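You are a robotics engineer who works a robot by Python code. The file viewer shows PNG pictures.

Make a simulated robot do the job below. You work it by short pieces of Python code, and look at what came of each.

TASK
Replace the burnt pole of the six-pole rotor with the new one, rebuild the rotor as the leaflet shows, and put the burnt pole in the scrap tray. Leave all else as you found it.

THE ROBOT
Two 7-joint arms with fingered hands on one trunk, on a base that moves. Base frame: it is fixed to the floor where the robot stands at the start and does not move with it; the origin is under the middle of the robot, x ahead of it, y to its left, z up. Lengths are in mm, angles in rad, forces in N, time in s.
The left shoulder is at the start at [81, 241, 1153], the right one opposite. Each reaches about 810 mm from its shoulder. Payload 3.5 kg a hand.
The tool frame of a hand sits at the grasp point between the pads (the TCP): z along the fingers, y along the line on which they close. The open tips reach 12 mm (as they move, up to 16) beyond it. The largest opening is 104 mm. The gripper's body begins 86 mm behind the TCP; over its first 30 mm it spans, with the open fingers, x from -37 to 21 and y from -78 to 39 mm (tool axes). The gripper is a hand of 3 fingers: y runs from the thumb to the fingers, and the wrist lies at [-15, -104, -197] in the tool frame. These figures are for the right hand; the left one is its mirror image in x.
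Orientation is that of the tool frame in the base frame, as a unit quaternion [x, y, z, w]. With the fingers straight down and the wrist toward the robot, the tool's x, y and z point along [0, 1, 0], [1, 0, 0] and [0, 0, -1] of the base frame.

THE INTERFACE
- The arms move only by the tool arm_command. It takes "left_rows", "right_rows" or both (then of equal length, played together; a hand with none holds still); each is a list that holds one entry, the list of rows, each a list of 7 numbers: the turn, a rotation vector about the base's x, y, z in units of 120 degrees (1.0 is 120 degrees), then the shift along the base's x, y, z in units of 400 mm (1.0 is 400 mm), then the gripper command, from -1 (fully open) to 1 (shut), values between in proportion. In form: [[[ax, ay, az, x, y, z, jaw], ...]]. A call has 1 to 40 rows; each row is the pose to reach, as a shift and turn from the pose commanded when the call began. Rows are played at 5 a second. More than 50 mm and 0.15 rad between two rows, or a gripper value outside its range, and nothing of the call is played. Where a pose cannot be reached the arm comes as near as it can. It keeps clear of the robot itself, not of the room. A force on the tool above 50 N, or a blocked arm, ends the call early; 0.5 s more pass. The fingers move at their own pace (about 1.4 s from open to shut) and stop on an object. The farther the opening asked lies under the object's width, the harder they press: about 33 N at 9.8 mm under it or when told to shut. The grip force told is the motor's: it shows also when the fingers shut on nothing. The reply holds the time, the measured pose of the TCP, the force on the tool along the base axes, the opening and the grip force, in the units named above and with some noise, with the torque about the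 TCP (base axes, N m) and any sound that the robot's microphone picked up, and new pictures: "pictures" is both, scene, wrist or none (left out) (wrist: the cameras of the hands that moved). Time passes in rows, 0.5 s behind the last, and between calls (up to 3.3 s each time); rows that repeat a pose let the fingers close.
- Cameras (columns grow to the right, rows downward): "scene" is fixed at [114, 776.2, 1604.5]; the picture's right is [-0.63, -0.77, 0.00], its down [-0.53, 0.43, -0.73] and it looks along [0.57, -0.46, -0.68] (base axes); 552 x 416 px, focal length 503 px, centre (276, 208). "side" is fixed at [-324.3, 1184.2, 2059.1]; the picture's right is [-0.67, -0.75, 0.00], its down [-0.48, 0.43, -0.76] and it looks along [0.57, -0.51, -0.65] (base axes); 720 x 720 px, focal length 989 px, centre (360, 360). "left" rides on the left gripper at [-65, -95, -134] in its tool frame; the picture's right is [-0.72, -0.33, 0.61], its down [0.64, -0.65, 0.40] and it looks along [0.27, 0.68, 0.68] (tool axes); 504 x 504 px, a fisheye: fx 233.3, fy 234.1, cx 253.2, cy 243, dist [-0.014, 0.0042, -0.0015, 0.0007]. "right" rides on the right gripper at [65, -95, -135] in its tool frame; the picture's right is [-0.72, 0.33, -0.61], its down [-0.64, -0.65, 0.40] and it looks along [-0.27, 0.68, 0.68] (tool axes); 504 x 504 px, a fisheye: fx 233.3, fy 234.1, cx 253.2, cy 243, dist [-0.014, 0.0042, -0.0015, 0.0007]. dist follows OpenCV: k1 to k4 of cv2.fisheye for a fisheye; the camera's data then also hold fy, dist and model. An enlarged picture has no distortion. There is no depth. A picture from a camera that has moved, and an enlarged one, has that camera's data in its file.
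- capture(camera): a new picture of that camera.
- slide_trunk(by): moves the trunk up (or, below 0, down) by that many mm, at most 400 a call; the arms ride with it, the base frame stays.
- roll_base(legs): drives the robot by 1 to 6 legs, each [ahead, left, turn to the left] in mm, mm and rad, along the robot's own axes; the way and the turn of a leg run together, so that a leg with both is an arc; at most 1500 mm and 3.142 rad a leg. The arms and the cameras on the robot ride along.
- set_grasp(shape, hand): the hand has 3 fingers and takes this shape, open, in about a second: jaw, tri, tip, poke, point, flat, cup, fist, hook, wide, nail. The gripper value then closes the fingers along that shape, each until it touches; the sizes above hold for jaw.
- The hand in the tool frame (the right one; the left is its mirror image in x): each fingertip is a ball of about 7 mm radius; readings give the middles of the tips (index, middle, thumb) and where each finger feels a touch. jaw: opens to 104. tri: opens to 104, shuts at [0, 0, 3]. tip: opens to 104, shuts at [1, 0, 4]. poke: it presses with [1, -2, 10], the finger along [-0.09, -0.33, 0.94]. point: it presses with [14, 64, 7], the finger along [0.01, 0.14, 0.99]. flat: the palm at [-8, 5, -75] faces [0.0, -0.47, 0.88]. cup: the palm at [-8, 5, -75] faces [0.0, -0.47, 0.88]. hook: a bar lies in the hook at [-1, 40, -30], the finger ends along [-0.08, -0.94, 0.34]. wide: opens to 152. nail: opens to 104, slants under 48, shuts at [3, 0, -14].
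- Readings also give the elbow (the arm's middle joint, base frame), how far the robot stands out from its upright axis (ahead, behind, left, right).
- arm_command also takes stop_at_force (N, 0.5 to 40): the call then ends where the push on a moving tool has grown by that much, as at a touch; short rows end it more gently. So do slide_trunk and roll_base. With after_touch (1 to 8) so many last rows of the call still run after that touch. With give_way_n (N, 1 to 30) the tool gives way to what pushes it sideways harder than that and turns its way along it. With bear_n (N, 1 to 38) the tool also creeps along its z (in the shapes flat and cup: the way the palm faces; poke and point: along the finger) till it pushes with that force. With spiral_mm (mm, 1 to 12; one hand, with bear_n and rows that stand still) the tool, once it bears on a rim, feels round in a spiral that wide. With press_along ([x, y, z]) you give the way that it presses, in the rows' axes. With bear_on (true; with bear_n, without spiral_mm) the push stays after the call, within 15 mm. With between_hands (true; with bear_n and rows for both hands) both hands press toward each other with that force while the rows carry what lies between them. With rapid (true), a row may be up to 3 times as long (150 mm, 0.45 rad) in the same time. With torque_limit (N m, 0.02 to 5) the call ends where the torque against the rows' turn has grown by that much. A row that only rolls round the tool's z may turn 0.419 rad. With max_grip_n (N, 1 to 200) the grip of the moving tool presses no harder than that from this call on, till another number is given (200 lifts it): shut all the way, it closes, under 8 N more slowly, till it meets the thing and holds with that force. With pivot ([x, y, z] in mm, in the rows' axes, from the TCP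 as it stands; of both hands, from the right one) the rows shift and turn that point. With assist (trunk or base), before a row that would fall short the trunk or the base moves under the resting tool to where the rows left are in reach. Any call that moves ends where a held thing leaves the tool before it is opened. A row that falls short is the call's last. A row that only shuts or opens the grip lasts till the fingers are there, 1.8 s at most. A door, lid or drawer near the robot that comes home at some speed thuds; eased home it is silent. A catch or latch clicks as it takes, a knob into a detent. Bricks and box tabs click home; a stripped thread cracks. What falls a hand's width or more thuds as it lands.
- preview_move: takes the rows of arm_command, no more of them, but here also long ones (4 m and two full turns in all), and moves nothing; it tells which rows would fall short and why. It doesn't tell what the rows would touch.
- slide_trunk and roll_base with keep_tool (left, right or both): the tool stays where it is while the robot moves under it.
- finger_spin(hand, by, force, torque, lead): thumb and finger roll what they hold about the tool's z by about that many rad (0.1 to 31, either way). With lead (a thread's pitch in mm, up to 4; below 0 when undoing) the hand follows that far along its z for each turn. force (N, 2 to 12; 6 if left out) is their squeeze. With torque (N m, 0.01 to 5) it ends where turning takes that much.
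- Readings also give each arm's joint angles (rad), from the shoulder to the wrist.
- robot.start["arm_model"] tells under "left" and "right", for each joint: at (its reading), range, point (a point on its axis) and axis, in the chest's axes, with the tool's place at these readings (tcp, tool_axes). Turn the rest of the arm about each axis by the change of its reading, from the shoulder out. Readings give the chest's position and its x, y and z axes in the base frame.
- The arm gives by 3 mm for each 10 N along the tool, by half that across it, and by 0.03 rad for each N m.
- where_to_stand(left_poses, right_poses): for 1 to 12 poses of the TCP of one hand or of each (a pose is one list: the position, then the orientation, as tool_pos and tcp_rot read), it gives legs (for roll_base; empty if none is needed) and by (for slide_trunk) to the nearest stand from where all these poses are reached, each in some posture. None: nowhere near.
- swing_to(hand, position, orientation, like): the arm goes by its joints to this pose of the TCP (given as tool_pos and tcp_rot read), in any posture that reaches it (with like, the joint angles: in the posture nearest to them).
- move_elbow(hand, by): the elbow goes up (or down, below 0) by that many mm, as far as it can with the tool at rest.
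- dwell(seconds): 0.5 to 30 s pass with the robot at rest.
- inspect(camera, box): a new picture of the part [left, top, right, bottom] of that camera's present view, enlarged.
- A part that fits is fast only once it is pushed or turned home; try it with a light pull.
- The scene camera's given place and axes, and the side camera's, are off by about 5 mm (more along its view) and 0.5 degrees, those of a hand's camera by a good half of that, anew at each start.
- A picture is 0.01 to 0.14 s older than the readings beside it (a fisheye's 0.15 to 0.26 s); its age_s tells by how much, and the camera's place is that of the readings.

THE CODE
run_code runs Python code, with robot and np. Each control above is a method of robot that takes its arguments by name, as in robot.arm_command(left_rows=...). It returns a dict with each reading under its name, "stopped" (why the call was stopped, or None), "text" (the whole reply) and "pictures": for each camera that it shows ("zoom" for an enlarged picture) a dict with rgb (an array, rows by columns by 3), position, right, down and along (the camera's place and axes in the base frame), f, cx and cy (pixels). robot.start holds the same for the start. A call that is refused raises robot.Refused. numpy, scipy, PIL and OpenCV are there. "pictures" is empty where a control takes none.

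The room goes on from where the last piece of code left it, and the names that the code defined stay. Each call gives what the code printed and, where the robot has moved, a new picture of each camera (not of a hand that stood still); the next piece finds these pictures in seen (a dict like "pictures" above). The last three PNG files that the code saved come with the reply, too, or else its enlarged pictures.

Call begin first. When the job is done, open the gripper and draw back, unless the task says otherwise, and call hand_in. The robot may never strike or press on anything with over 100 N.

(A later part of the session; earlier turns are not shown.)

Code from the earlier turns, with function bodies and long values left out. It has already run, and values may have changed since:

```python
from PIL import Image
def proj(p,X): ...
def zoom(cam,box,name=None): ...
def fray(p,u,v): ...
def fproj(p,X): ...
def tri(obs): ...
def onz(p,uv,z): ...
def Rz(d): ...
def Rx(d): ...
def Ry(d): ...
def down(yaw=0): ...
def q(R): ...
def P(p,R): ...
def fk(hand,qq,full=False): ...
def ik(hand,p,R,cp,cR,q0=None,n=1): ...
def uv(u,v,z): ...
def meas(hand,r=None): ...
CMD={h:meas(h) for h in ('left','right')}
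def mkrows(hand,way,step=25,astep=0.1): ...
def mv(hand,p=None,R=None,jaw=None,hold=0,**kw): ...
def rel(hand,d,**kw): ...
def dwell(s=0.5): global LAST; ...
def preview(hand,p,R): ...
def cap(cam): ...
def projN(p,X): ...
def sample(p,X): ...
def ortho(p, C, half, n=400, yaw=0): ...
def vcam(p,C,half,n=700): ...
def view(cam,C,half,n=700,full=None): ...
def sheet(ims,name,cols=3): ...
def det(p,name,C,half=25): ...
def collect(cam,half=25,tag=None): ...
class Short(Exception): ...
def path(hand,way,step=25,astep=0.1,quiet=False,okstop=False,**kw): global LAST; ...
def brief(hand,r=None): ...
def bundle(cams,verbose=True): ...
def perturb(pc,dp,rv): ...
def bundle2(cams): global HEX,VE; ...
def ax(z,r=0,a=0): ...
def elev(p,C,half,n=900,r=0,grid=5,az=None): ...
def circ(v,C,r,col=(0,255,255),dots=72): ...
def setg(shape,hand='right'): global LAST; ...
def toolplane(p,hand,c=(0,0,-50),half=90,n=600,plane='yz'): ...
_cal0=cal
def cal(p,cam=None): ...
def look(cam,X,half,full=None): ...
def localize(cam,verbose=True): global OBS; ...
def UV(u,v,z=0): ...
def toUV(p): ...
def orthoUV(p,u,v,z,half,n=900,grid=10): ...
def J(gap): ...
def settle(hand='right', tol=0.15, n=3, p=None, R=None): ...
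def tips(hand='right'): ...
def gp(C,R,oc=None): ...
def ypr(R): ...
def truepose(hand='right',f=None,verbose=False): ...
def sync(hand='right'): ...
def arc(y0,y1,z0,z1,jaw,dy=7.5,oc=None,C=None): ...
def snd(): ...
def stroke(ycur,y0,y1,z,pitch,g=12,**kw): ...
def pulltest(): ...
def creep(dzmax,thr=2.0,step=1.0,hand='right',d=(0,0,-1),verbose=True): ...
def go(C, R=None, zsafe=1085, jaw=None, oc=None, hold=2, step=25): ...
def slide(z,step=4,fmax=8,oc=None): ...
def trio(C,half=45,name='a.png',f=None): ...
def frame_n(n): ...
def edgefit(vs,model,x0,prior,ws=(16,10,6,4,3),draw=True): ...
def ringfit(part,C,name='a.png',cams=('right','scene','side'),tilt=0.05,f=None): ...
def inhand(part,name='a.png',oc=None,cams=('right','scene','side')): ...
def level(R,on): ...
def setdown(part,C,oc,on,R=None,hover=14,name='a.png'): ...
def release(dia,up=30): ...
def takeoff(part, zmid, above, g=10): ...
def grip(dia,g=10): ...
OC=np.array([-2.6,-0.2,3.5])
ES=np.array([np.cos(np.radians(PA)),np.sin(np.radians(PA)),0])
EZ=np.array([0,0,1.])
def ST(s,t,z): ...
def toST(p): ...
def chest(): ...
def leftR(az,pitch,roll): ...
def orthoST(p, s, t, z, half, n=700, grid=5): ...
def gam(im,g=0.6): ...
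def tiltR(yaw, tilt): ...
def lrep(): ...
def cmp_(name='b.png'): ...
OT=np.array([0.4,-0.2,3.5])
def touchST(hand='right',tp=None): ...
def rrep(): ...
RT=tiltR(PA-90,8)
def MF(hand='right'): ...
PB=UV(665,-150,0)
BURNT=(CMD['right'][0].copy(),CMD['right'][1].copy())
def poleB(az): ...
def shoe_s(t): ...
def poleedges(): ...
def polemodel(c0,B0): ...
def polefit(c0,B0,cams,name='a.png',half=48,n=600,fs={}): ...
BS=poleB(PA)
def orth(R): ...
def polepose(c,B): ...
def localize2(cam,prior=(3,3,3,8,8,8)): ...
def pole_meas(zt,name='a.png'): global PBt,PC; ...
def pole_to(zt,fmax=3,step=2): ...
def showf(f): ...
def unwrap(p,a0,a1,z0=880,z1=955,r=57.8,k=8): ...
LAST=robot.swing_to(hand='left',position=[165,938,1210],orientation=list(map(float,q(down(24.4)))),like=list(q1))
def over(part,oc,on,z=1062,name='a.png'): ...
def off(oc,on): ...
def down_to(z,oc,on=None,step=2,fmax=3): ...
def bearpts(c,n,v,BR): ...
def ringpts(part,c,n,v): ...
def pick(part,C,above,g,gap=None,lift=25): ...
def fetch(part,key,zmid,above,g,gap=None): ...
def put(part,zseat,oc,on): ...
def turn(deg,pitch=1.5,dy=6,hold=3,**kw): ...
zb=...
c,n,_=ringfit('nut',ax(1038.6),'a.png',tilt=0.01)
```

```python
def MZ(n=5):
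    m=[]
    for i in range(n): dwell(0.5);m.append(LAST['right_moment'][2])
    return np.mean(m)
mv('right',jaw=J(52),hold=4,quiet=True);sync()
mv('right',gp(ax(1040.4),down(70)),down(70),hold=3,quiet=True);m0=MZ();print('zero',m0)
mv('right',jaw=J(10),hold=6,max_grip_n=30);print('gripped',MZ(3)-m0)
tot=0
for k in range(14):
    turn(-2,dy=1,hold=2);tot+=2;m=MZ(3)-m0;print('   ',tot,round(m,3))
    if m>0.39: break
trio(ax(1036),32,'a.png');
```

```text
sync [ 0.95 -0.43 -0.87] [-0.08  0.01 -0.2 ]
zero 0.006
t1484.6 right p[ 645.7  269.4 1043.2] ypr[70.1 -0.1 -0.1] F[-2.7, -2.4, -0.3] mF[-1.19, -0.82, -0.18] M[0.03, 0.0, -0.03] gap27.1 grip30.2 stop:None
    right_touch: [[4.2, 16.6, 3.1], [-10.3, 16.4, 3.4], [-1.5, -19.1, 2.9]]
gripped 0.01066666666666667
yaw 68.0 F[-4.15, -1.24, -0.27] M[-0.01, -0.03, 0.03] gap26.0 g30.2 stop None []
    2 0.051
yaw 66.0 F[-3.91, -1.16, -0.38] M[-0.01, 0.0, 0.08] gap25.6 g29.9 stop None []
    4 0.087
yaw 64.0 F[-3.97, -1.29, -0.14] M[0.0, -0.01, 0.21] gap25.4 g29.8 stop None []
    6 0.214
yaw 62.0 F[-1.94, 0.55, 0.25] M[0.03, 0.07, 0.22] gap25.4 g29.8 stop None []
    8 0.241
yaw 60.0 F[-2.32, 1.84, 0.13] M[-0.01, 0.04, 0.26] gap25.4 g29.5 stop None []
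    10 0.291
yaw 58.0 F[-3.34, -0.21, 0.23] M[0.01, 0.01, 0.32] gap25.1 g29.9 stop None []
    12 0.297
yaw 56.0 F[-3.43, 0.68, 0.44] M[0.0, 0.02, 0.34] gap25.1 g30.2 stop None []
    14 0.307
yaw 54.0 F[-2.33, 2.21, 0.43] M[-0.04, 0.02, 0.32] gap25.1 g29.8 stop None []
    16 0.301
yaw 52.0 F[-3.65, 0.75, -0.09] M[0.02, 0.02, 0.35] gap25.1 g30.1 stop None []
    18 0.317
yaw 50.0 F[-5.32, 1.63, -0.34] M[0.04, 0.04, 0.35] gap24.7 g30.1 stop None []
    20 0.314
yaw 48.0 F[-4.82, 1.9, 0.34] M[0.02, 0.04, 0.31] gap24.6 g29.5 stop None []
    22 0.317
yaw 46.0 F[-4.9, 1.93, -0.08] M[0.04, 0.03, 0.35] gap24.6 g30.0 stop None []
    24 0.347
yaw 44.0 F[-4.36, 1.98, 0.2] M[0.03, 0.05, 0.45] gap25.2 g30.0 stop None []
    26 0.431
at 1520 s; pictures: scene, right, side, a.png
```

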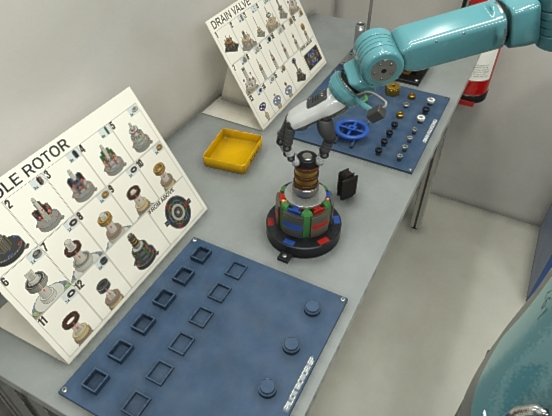

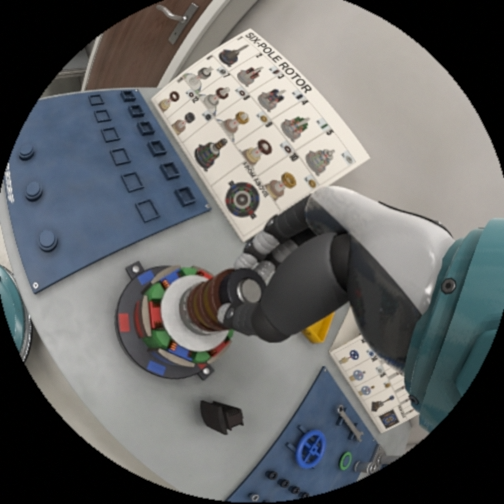

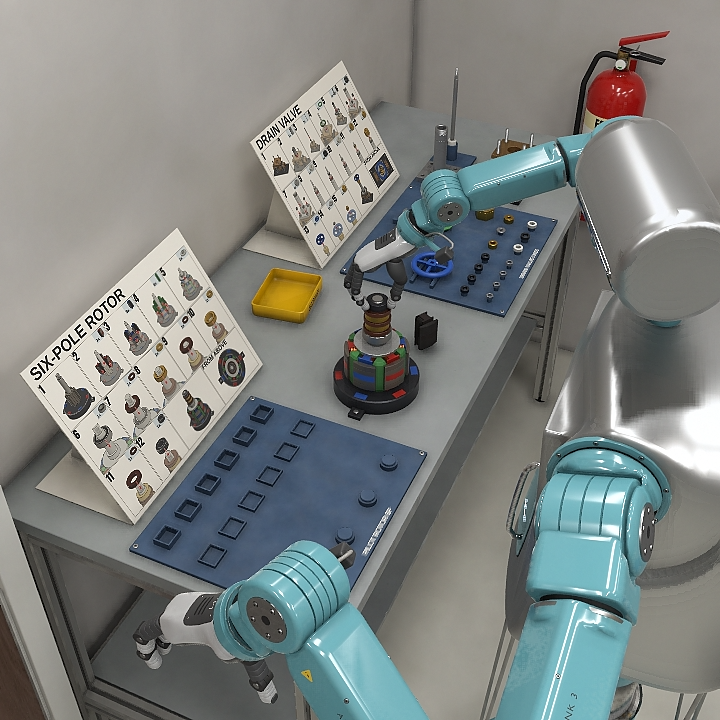

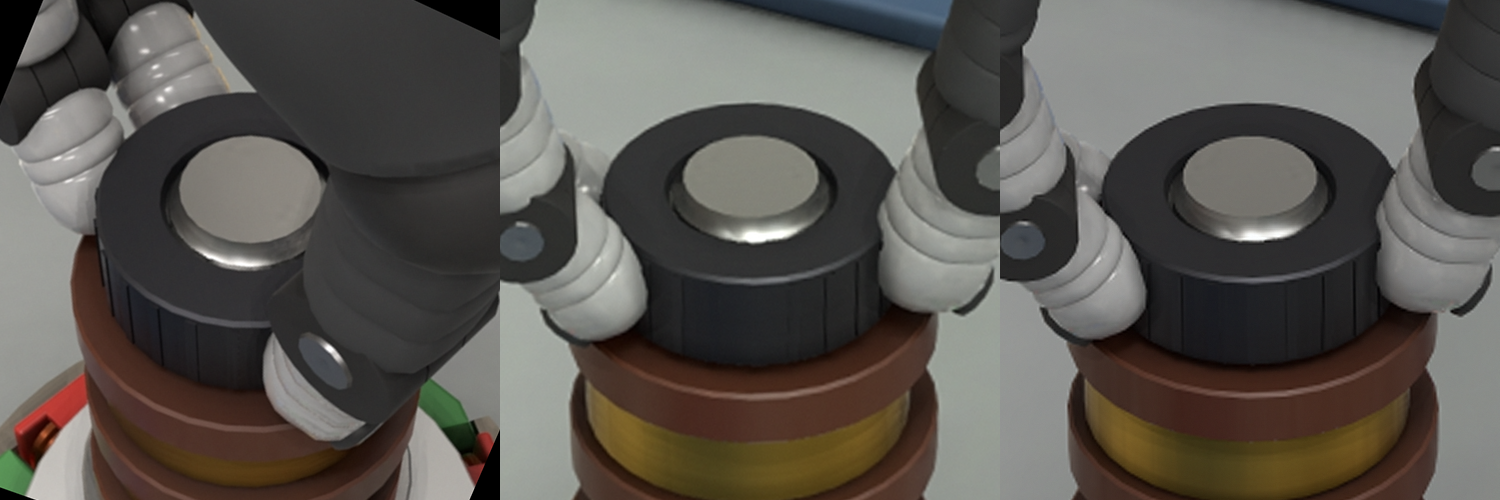

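```python
turn(-1.5,dy=0.75,hold=2);m=MZ(3)-m0;print(round(m,3))
if m<0.47:
    turn(-1.5,dy=0.75,hold=2);m=MZ(3)-m0;print(round(m,3))
```

```text
yaw 42.5 F[-3.45, 1.22, 0.25] M[-0.01, 0.09, 0.5] gap25.4 g29.8 stop None []
0.457
yaw 41.0 F[-4.25, 1.29, -0.23] M[-0.01, 0.03, 0.53] gap25.4 g29.9 stop None []
0.561
at 1527 s; pictures: scene, side
```

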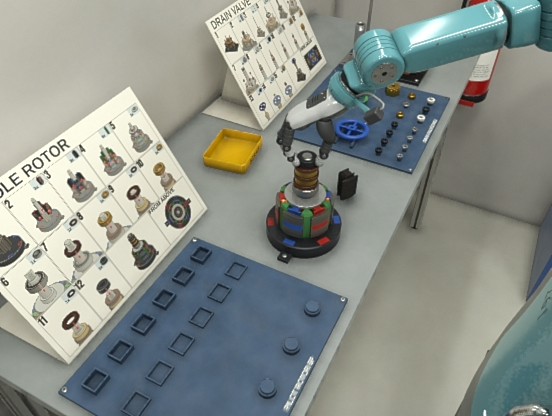

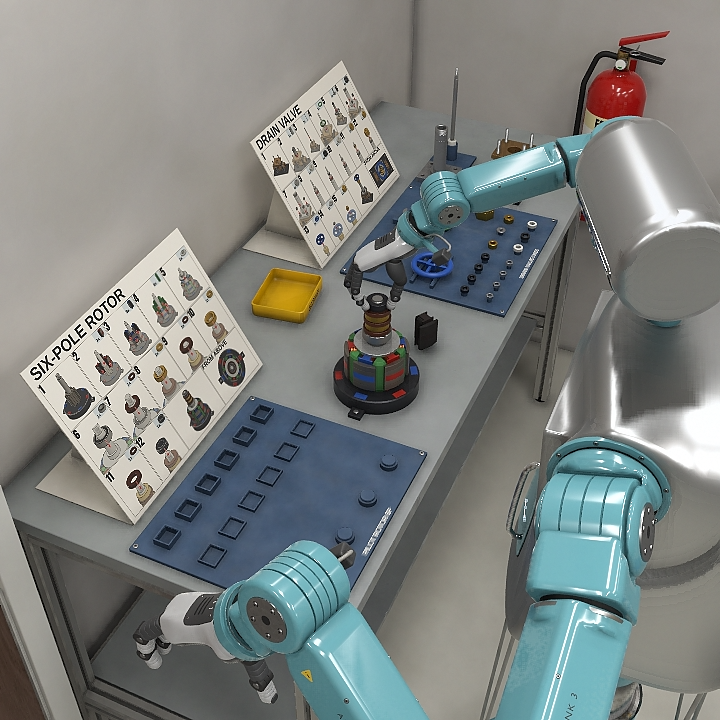

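```python
mv('right',jaw=J(56),hold=5,quiet=True);print(snd())
rel('right',[0,0,60],step=10,hold=1,quiet=True)
mv('right',UV(680,-120,1110),down(60),step=20,hold=3,quiet=True);sync()
c,n,f=ringfit('nut',ax(1038.5),'b.png',tilt=0.01,cams=('scene','side'));print(c[2])
f=localize('right',True)
TR=UV(970,-195,870)
ims=[orthoUV(look(k,TR,130,f if k=='right' else None),970,-195,882,110,600,20) for k in('right','scene','side')]
Image.fromarray(np.hstack(ims)).save('a.png')
trio(TR,100,'c.png',f);
```

```text
[]
sync [0.43 0.18 0.3 ] [ 0.28 -0.04 -0.36]
ring nut d [ 0.3  -0.45 -0.22] tilt [ 0.49 -0.48] q 0.82
1038.2786457631064
loc right ['eFR', 'eBR', 'eBL', 'vF', 'eFL', 'r1', 'b2', 'r3'] [ 0.71 -0.4  -0.1   0.73  0.31 -0.64] res 0.15
at 1539 s; pictures: scene, right, side, b.png, a.png, c.png
```

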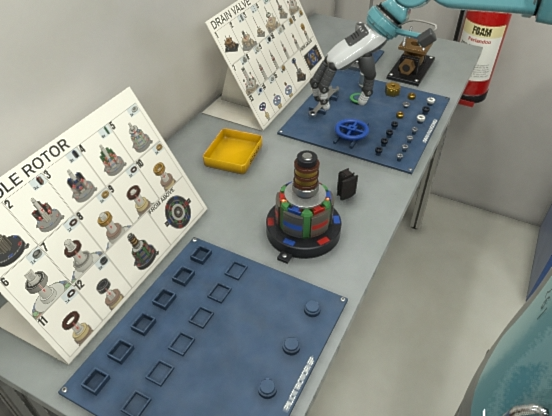

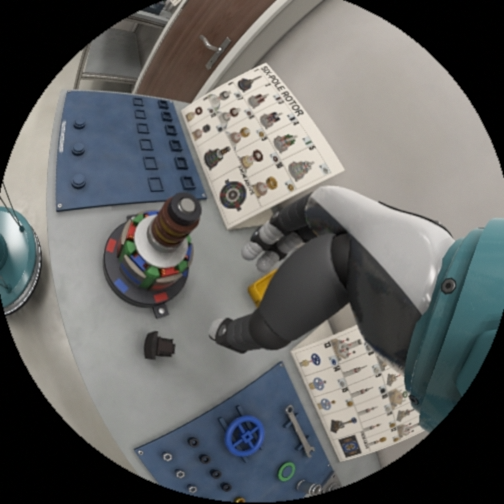

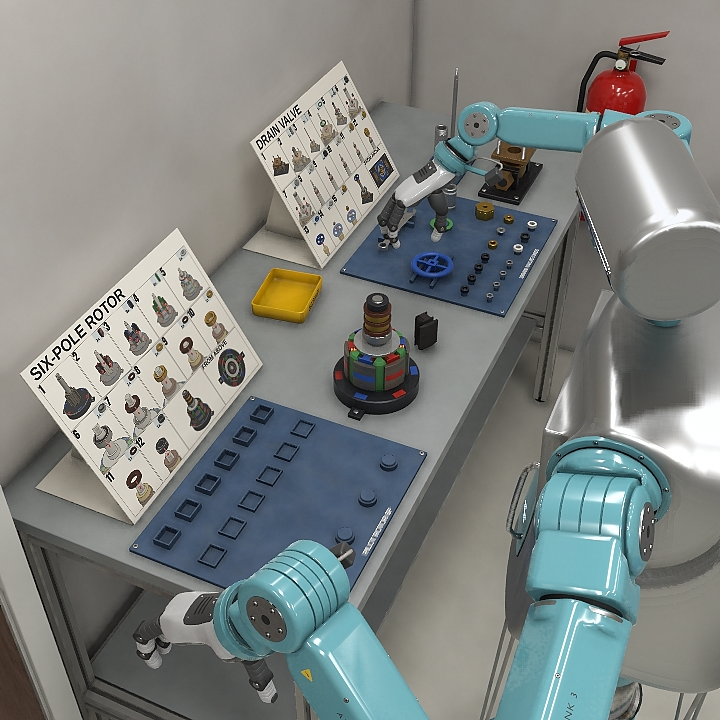

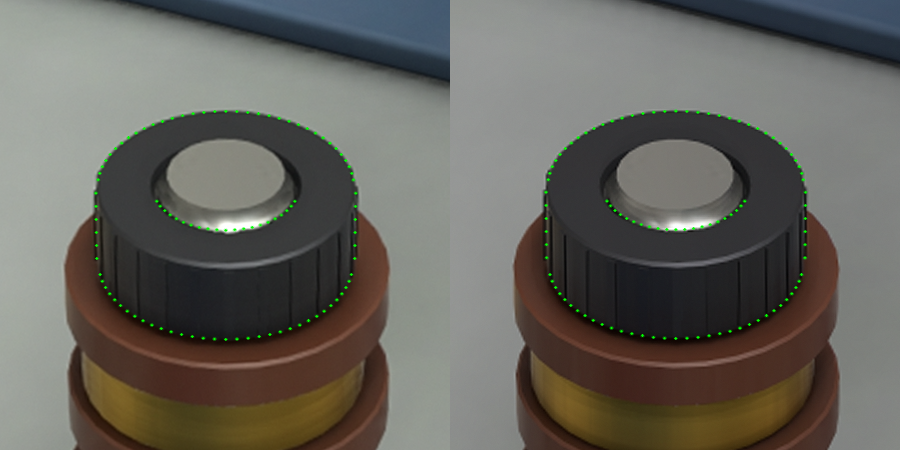

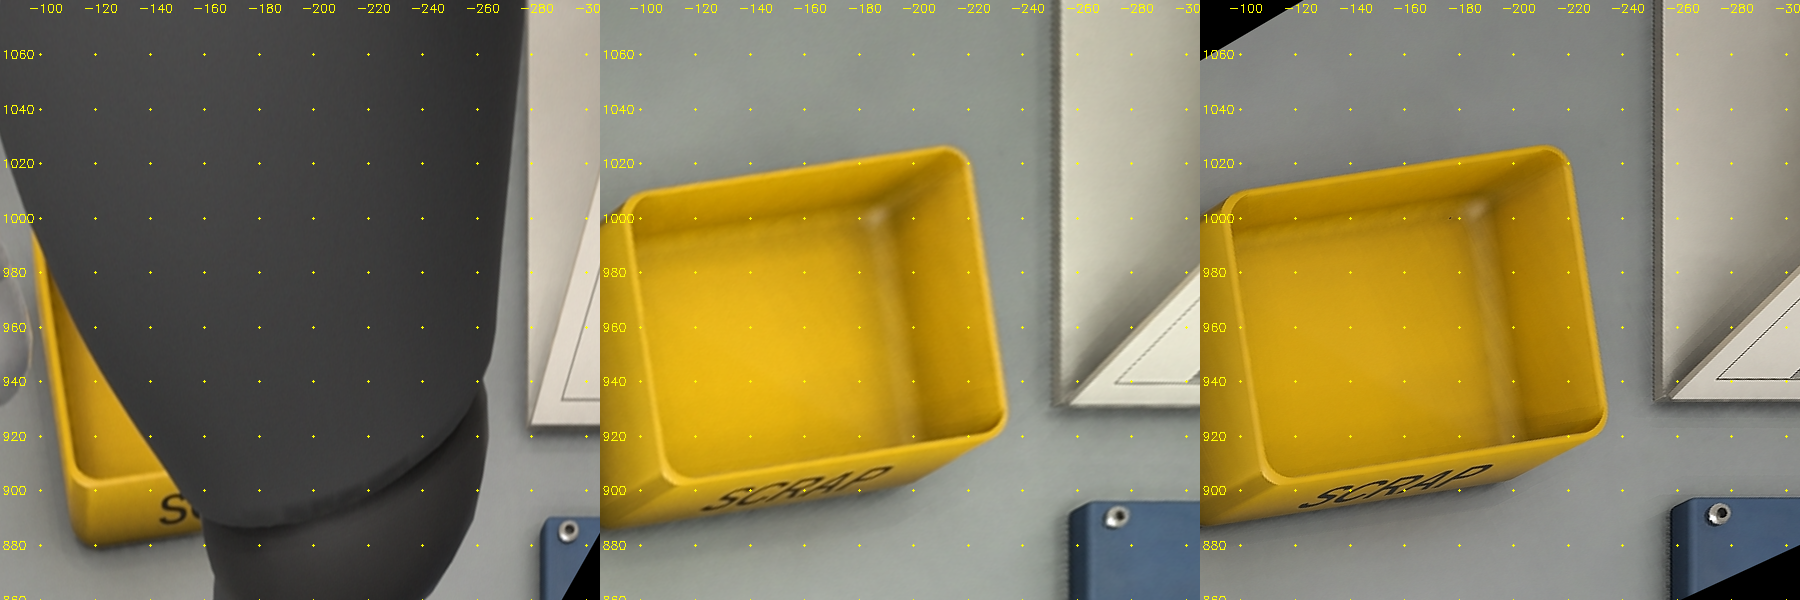

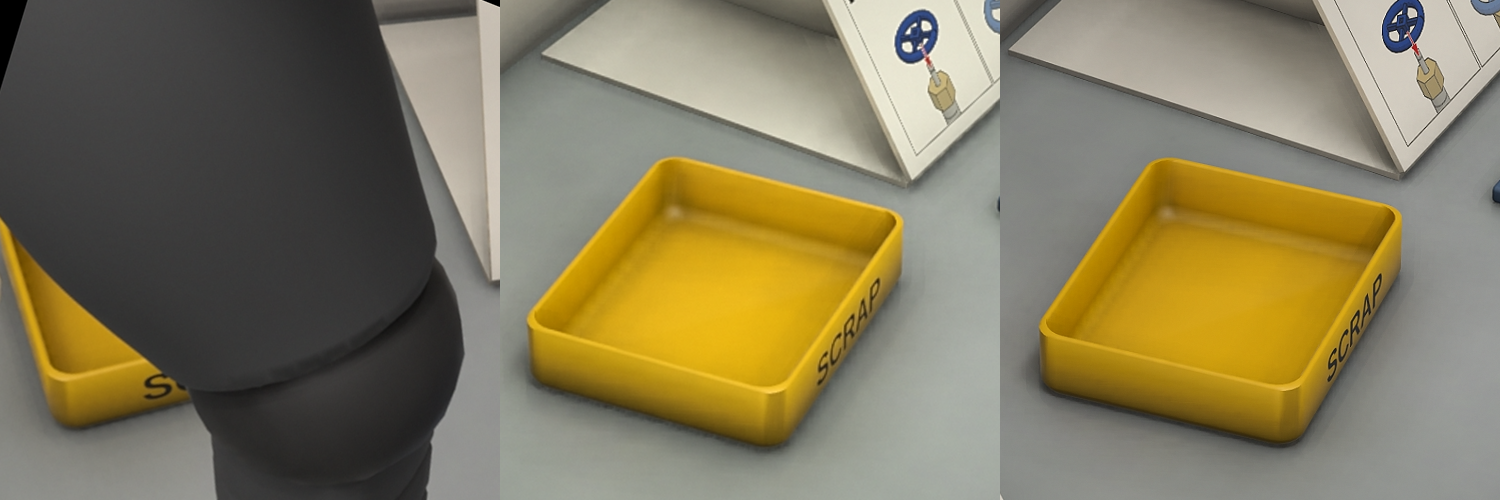

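```python
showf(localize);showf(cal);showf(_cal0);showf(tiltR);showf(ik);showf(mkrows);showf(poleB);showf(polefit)
print(BURNT,OT,RT,PB)
TC=UV(964,-165,0);TD=122.
et=np.array([np.cos(np.radians(TD)),np.sin(np.radians(TD)),0])
poses=[list(map(float,np.r_[BURNT[0],q(BURNT[1])]))]
for d,z in((-30,1000),(-30,915),(35,872)):
    poses.append(list(map(float,np.r_[TC+d*et+EZ*z,q(down(TD-90))])))
r=robot.where_to_stand(right_poses=poses);print(r['text'])
```

```text
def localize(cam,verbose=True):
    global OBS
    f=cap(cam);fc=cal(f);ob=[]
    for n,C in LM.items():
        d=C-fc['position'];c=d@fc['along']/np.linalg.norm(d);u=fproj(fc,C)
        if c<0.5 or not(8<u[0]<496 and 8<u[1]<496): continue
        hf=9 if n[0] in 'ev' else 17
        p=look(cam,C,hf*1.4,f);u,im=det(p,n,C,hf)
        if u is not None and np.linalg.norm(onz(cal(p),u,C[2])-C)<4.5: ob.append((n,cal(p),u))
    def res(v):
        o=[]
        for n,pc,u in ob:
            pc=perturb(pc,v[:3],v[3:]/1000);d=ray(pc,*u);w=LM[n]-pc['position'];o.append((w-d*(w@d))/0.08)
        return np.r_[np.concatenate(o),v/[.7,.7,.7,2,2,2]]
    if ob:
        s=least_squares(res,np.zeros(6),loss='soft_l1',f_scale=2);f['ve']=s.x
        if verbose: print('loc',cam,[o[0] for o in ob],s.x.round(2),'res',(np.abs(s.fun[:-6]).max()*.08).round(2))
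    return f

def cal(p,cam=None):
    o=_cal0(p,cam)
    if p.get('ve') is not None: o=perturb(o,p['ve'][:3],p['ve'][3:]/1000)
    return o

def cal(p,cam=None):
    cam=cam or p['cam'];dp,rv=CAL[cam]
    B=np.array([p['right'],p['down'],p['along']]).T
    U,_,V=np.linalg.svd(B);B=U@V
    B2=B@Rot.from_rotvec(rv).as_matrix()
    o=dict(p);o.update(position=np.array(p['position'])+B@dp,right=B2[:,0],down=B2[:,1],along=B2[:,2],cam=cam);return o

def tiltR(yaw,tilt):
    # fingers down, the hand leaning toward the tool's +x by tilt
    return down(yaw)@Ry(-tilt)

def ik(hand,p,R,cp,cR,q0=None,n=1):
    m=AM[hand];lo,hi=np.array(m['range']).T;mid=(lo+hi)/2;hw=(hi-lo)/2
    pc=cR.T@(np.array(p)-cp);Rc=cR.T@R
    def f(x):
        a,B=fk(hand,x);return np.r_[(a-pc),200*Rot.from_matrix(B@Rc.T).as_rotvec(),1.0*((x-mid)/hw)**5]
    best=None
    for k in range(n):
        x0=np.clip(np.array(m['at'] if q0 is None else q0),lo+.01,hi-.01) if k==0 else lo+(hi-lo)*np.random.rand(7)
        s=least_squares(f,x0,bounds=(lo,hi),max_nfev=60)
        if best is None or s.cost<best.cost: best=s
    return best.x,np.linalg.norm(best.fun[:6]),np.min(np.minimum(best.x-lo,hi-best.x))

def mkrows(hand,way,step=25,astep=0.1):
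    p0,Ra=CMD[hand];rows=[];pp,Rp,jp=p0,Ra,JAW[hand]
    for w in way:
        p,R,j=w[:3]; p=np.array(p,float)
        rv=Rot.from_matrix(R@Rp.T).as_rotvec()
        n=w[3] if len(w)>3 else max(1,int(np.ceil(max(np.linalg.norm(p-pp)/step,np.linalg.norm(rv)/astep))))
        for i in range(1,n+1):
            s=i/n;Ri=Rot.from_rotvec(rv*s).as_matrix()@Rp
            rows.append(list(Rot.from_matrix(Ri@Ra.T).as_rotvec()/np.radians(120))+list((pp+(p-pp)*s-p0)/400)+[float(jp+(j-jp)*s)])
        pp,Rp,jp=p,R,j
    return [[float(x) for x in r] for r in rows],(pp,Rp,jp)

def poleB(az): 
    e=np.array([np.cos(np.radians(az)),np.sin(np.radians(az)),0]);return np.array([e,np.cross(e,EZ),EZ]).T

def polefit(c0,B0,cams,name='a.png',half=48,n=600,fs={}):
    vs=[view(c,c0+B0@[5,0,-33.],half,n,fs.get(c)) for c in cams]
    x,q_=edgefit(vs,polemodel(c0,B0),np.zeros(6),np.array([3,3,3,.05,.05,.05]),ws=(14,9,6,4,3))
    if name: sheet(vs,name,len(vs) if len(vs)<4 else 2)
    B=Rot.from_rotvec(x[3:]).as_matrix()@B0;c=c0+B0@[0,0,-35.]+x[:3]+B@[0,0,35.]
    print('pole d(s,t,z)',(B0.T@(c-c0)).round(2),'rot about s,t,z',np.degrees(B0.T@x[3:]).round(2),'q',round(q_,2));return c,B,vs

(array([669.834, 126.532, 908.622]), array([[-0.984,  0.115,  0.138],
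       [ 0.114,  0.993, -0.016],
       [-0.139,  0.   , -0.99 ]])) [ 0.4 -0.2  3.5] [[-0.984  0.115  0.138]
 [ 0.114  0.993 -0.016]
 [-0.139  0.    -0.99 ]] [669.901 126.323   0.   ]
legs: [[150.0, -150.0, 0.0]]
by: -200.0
at 1541 s; pictures: scene, side
```

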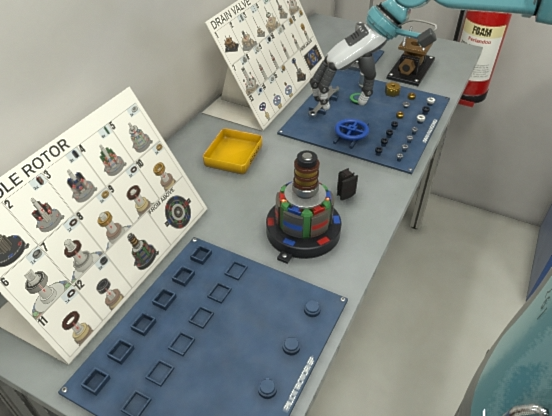

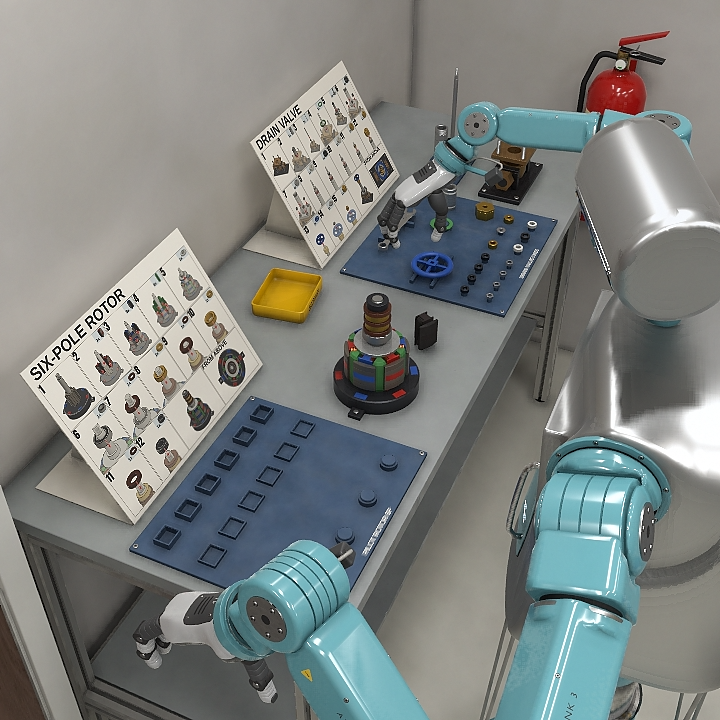

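```python
cpH,cRH=chest();print(cpH,cRH.T)
cpL=np.array([96.1,402.0,1175.9]);cRL=np.array([[0.8992, 0.4097, -0.1535], [-0.4146, 0.91, 0.0001], [0.1397, 0.0635, 0.9881]]).T
EU=UV(1,0,0);EV=UV(0,1,0);q0=LAST['right_joint angles']
tg=[(BURNT[0],BURNT[1]),(BURNT[0]+EZ*80,BURNT[1])]+[(TC+d*et+EZ*z,tiltR(TD-90,tl)) for d,z,tl in((-30,1000,8),(-30,915,8),(35,872,20))]
for nm,(cp,cR) in(('H',(cpH,cRH)),('L',(cpL,cRL))):
  for du,dv in((0,-200),(0,-300),(40,-250),(40,-300),(70,-250)):
    o=[]
    for p,R in tg:
        x,e,m=ik('right',p,R,cp+du*EU+dv*EV,cR,q0);o.append((round(e,1),round(m,2),round(x[3],2)))
    print(nm,du,dv,[tuple(map(float,a)) for a in o])
p=cap('side')
Image.fromarray(np.hstack([orthoUV(p,400,0,0,700,800,100),orthoUV(p,500,0,850,700,800,100)])).save('a.png')
print([l for l in LAST['text'].split('\n') if 'stands' in l or 'heading' in l or 'trunk' in l])
```

```text
[  61.6  386.4 1328.9] [[ 0.909  0.414 -0.05 ]
 [-0.415  0.91   0.   ]
 [ 0.045  0.021  0.999]]
H 0 -200 [(0.0, 0.92, 1.59), (0.0, 0.75, 1.77), (51.2, 0.16, 0.2), (72.9, 0.16, 0.2), (73.8, 0.16, 0.2)]
H 0 -300 [(0.0, 0.83, 1.68), (0.0, 0.66, 1.85), (46.6, 0.16, 0.2), (68.3, 0.16, 0.2), (80.9, 0.16, 0.2)]
H 40 -250 [(0.0, 0.7, 1.82), (0.0, 0.52, 1.99), (16.5, 0.16, 0.2), (37.3, 0.16, 0.2), (44.2, 0.16, 0.2)]
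H 40 -300 [(0.0, 0.67, 1.85), (0.0, 0.49, 2.02), (15.7, 0.16, 0.2), (36.4, 0.16, 0.2), (49.8, 0.16, 0.2)]
H 70 -250 [(0.0, 0.58, 1.93), (0.0, 0.41, 2.11), (0.0, 0.49, 0.52), (14.1, 0.16, 0.2), (21.2, 0.16, 0.2)]
L 0 -200 [(0.0, 0.5, 2.02), (0.0, 0.47, 2.04), (10.9, 0.16, 0.2), (13.2, 0.16, 0.2), (2.4, 0.17, 0.2)]
L 0 -300 [(0.0, 0.41, 2.11), (0.0, 0.38, 2.13), (6.3, 0.16, 0.2), (8.5, 0.16, 0.2), (10.8, 0.16, 0.2)]
L 40 -250 [(0.0, 0.28, 2.23), (0.0, 0.25, 2.26), (0.0, 0.81, 0.84), (0.0, 0.78, 0.81), (0.0, 0.71, 0.87)]
L 40 -300 [(0.0, 0.25, 2.27), (0.0, 0.22, 2.3), (0.0, 0.8, 0.85), (0.0, 0.79, 0.82), (0.0, 0.58, 0.78)]
L 70 -250 [(0.0, 0.17, 2.35), (0.0, 0.14, 2.38), (0.0, 0.86, 1.11), (0.0, 1.01, 1.09), (0.0, 0.83, 1.13)]
['trunk travel left (down, up): [-424.0, 330.0]', 'robot x, y, heading: [46.2, 378.9, 0.427]', 'stands out: [546.0, 240.0, 593.0, 599.0]']
at 1543 s; pictures: a.png
```

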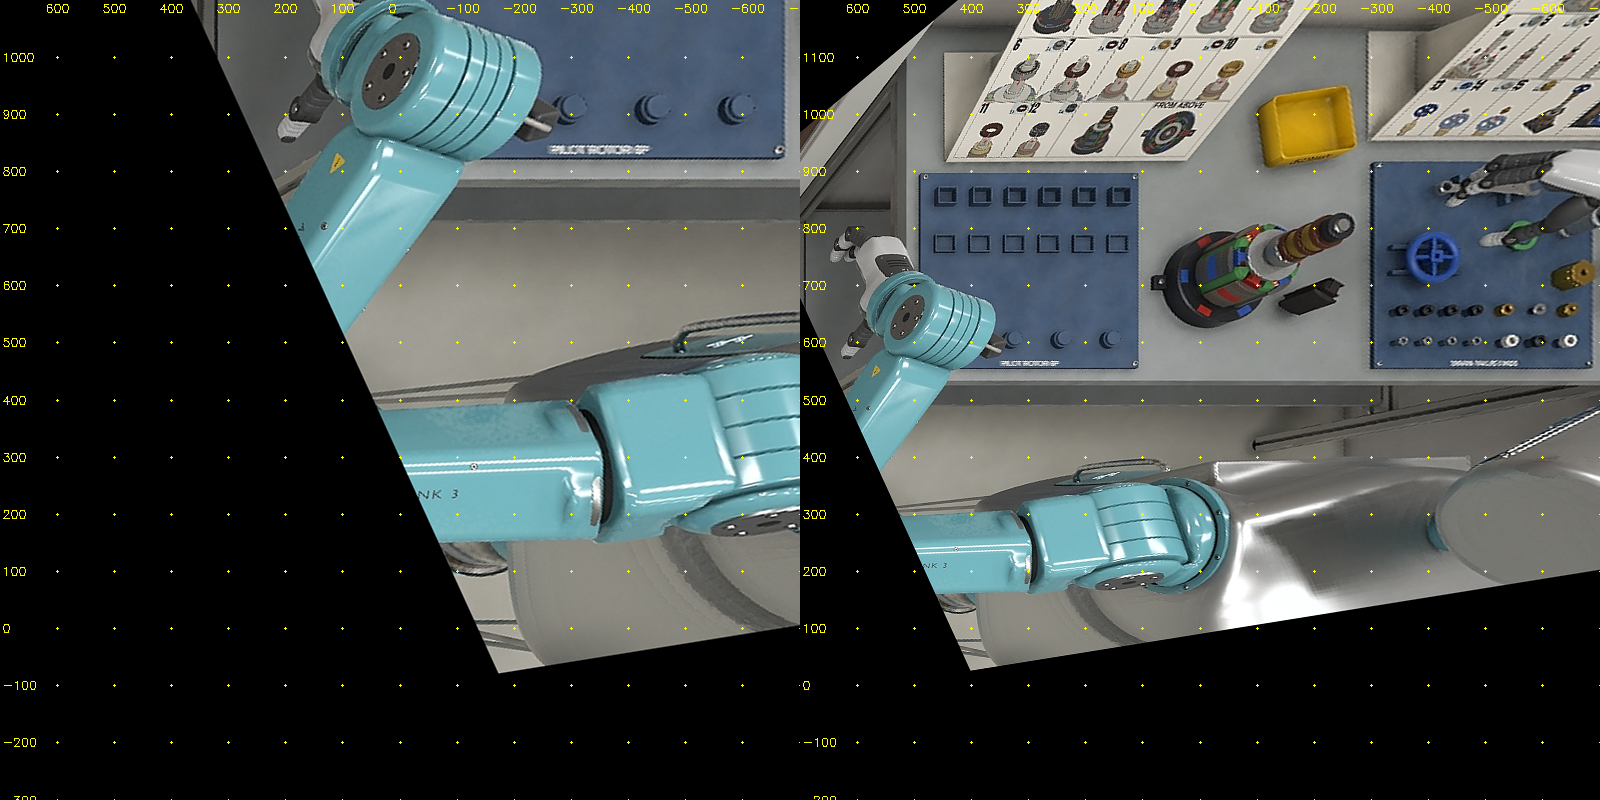

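```python
mv('right',UV(660,-100,1270),down(60),step=25,quiet=True)
mv('right',UV(610,60,1270),down(60),step=25,hold=1)
setg('tip','right')
LAST=robot.roll_base(legs=[[0,-250,0]],stop_at_force=15);print(LAST['stopped'],LAST['robot x, y, heading'])
LAST=robot.slide_trunk(by=-150,stop_at_force=15);print(LAST['stopped'],LAST['chest position'],snd())
for h in ('left','right'): CMD[h]=meas(h);print(h,toUV(CMD[h][0]))
print([l for l in LAST['text'].split('\n') if 'stands' in l or 'heading' in l or 'trunk' in l])
```

```text
t1549.0 right p[ 537.2  297.8 1271.9] ypr[60.2  0.1 -0.1] F[0.7, -0.4, 1.3] mFNone M[-0.01, 0.0, 0.0] gap56.8 grip0.0 stop:None
None [146.8, 156.2, 0.429]
None [195.1, 175.1, 1192.1] []
left [ 528.513  546.823 1060.6  ]
right [ 614.834 -188.143 1119.   ]
['trunk travel left (down, up): [-283.0, 471.0]', 'robot x, y, heading: [146.8, 156.1, 0.429]', 'stands out: [470.0, 240.0, 571.0, 598.0]']
at 1566 s; pictures: scene, right, left, side
```

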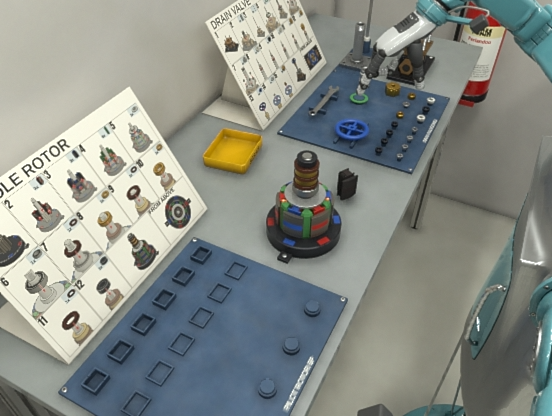

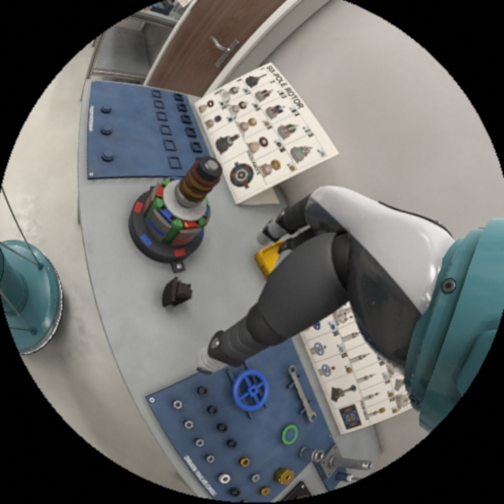

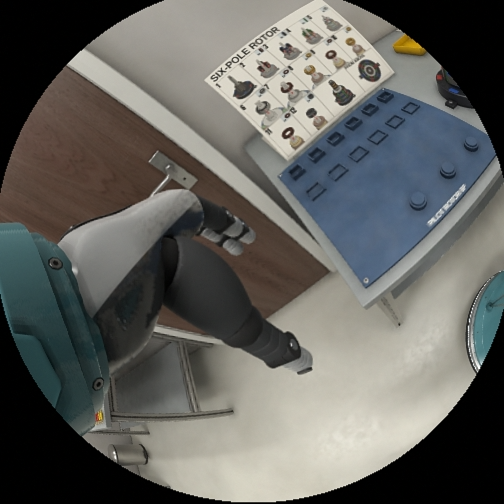

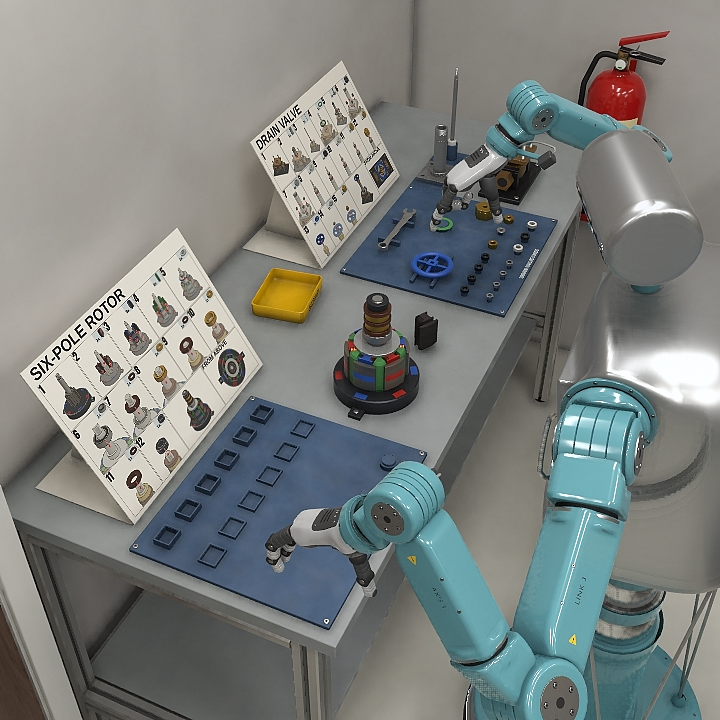

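```python
LAST=robot.roll_base(legs=[[40,0,0]],stop_at_force=15);print(LAST['stopped'],LAST['robot x, y, heading'],snd())
for h in ('left','right'): CMD[h]=meas(h);print(h,toUV(CMD[h][0]))
f=localize2('right');f=localize('right',True);sync()
for p,R in tg: preview('right',p,R)
```

```text
None [185.7, 170.2, 0.431] []
left [ 569.023  547.278 1060.9  ]
right [ 653.977 -188.076 1120.2  ]
loc right ['eFR', 'eBR', 'eBL', 'vF', 'eFL', 'r1', 'b2', 'r3'] [ 0.76  1.23 -1.02 -0.51  0.81  0.24] [0.37 0.13 0.54 0.05 0.06 0.07 0.03 0.08]
loc right ['eFR', 'eBR', 'eBL', 'vF', 'eFL', 'r1', 'b2', 'r3'] [ 0.66  1.25 -1.   -0.55  0.67 -0.2 ] res 0.16
sync [ 1.55  0.22 -1.26] [-0.04  0.02 -0.06]
every row is in reach
right fingertips at the last pose, as now bent (base frame): [[676.0, 184.0, 907.0], [671.0, 123.0, 957.0], [663.0, 68.0, 907.0]]
every row is in reach
right fingertips at the last pose, as now bent (base frame): [[676.0, 184.0, 987.0], [671.0, 123.0, 1037.0], [663.0, 68.0, 987.0]]
every row is in reach
right fingertips at the last pose, as now bent (base frame): [[1015.0, 237.0, 999.0], [963.0, 202.0, 1048.0], [916.0, 175.0, 998.0]]
every row is in reach
right fingertips at the last pose, as now bent (base frame): [[1015.0, 237.0, 914.0], [963.0, 202.0, 963.0], [916.0, 175.0, 913.0]]
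every row is in reach
right fingertips at the last pose, as now bent (base frame): [[981.0, 291.0, 871.0], [924.0, 266.0, 920.0], [882.0, 229.0, 871.0]]
at 1572 s; pictures: scene, right, left, side, 3266_zoom.png, 3267_zoom.png, 3268_zoom.png
```

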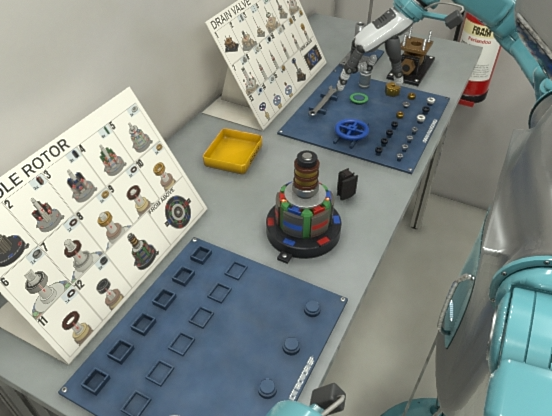

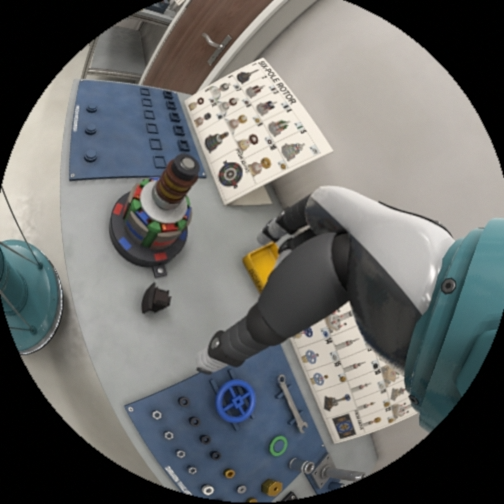

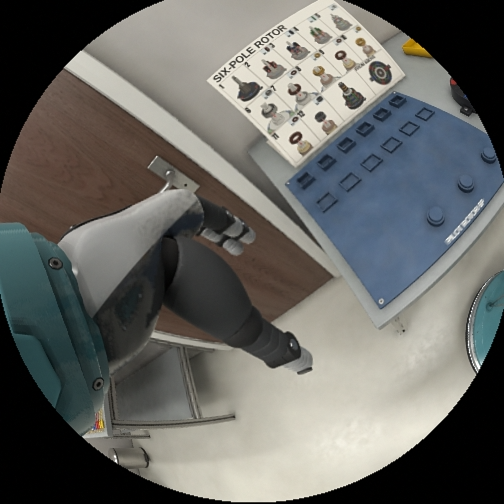

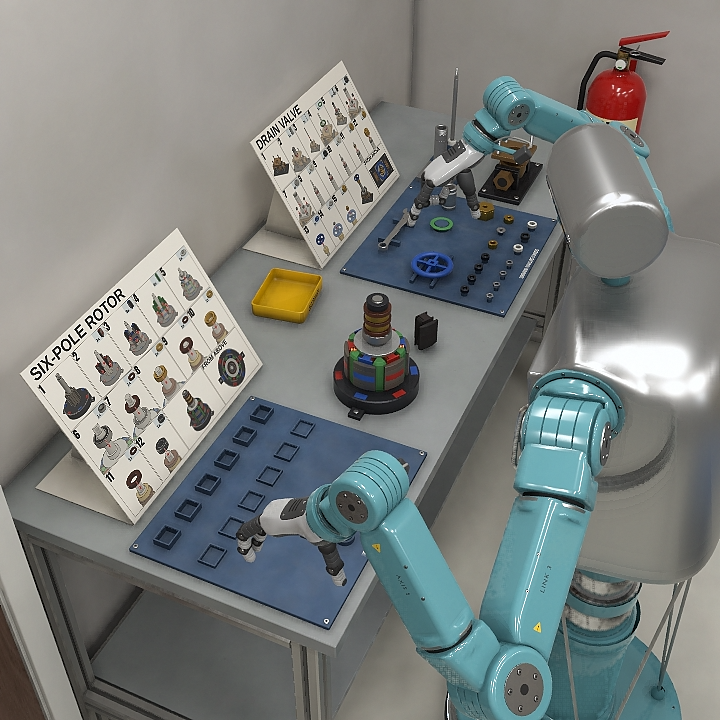

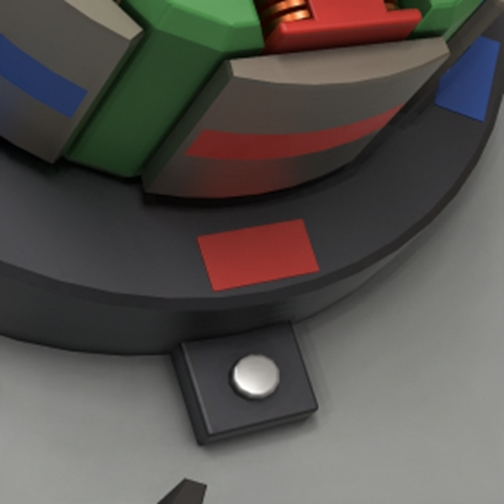

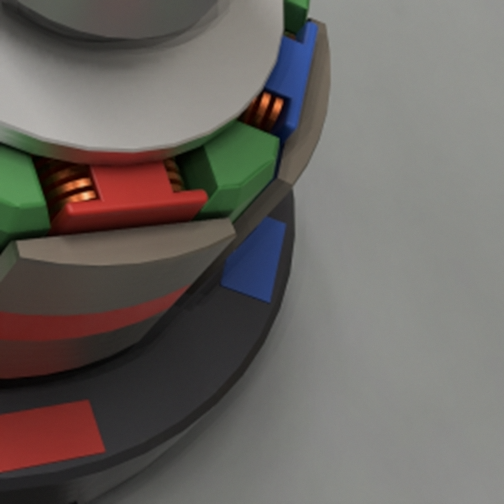

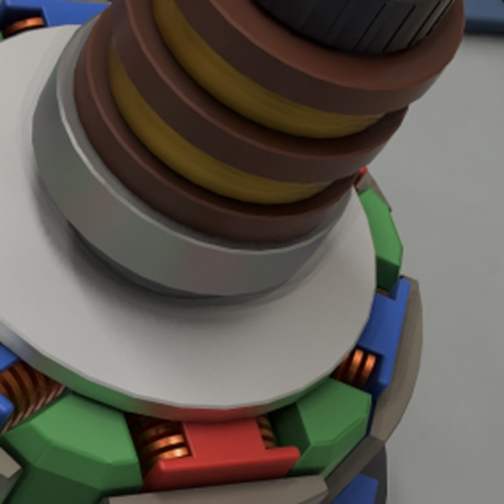

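```python
mv('right',BURNT[0]+EZ*170,BURNT[1],J(40),step=20,quiet=True)
mv('right',BURNT[0]+EZ*45,BURNT[1],step=12,hold=3,stop_at_force=5)
f=localize('right',True);CMD['right']=truepose('right',f)
print(BURNT[0]+BURNT[1]@OT, PB)
c0=PB+EZ*920-ES*1.8
cB,BB,vs=polefit(c0,BS,('right','scene','side'),fs=dict(right=f),name='a.png')
print(cB,toUV(np.array(LAST['right_elbow'])))
```

```text
t1581.4 right p[668.4 127.1 953.9] ypr[83.2  0.1 -8. ] F[-0.3, -0.4, -0.6] mF[-0.03, 0.08, 0.17] M[-0.02, 0.01, 0.01] gap40.2 grip0.0 stop:None
loc right ['eFR', 'r1', 'b2', 'r3'] [-0.05  0.85  0.79  1.94 -0.64  0.33] res 0.06
[669.901 126.323 905.1  ] [669.901 126.323   0.   ]
pole d(s,t,z) [-1.39 -0.56 -0.04] rot about s,t,z [ 0.3  -0.56 -0.39] q 0.59
[673.007 125.403 919.96 ] [ 408.44  -433.575 1118.8  ]
at 1582 s; pictures: scene, right, side, a.png
```

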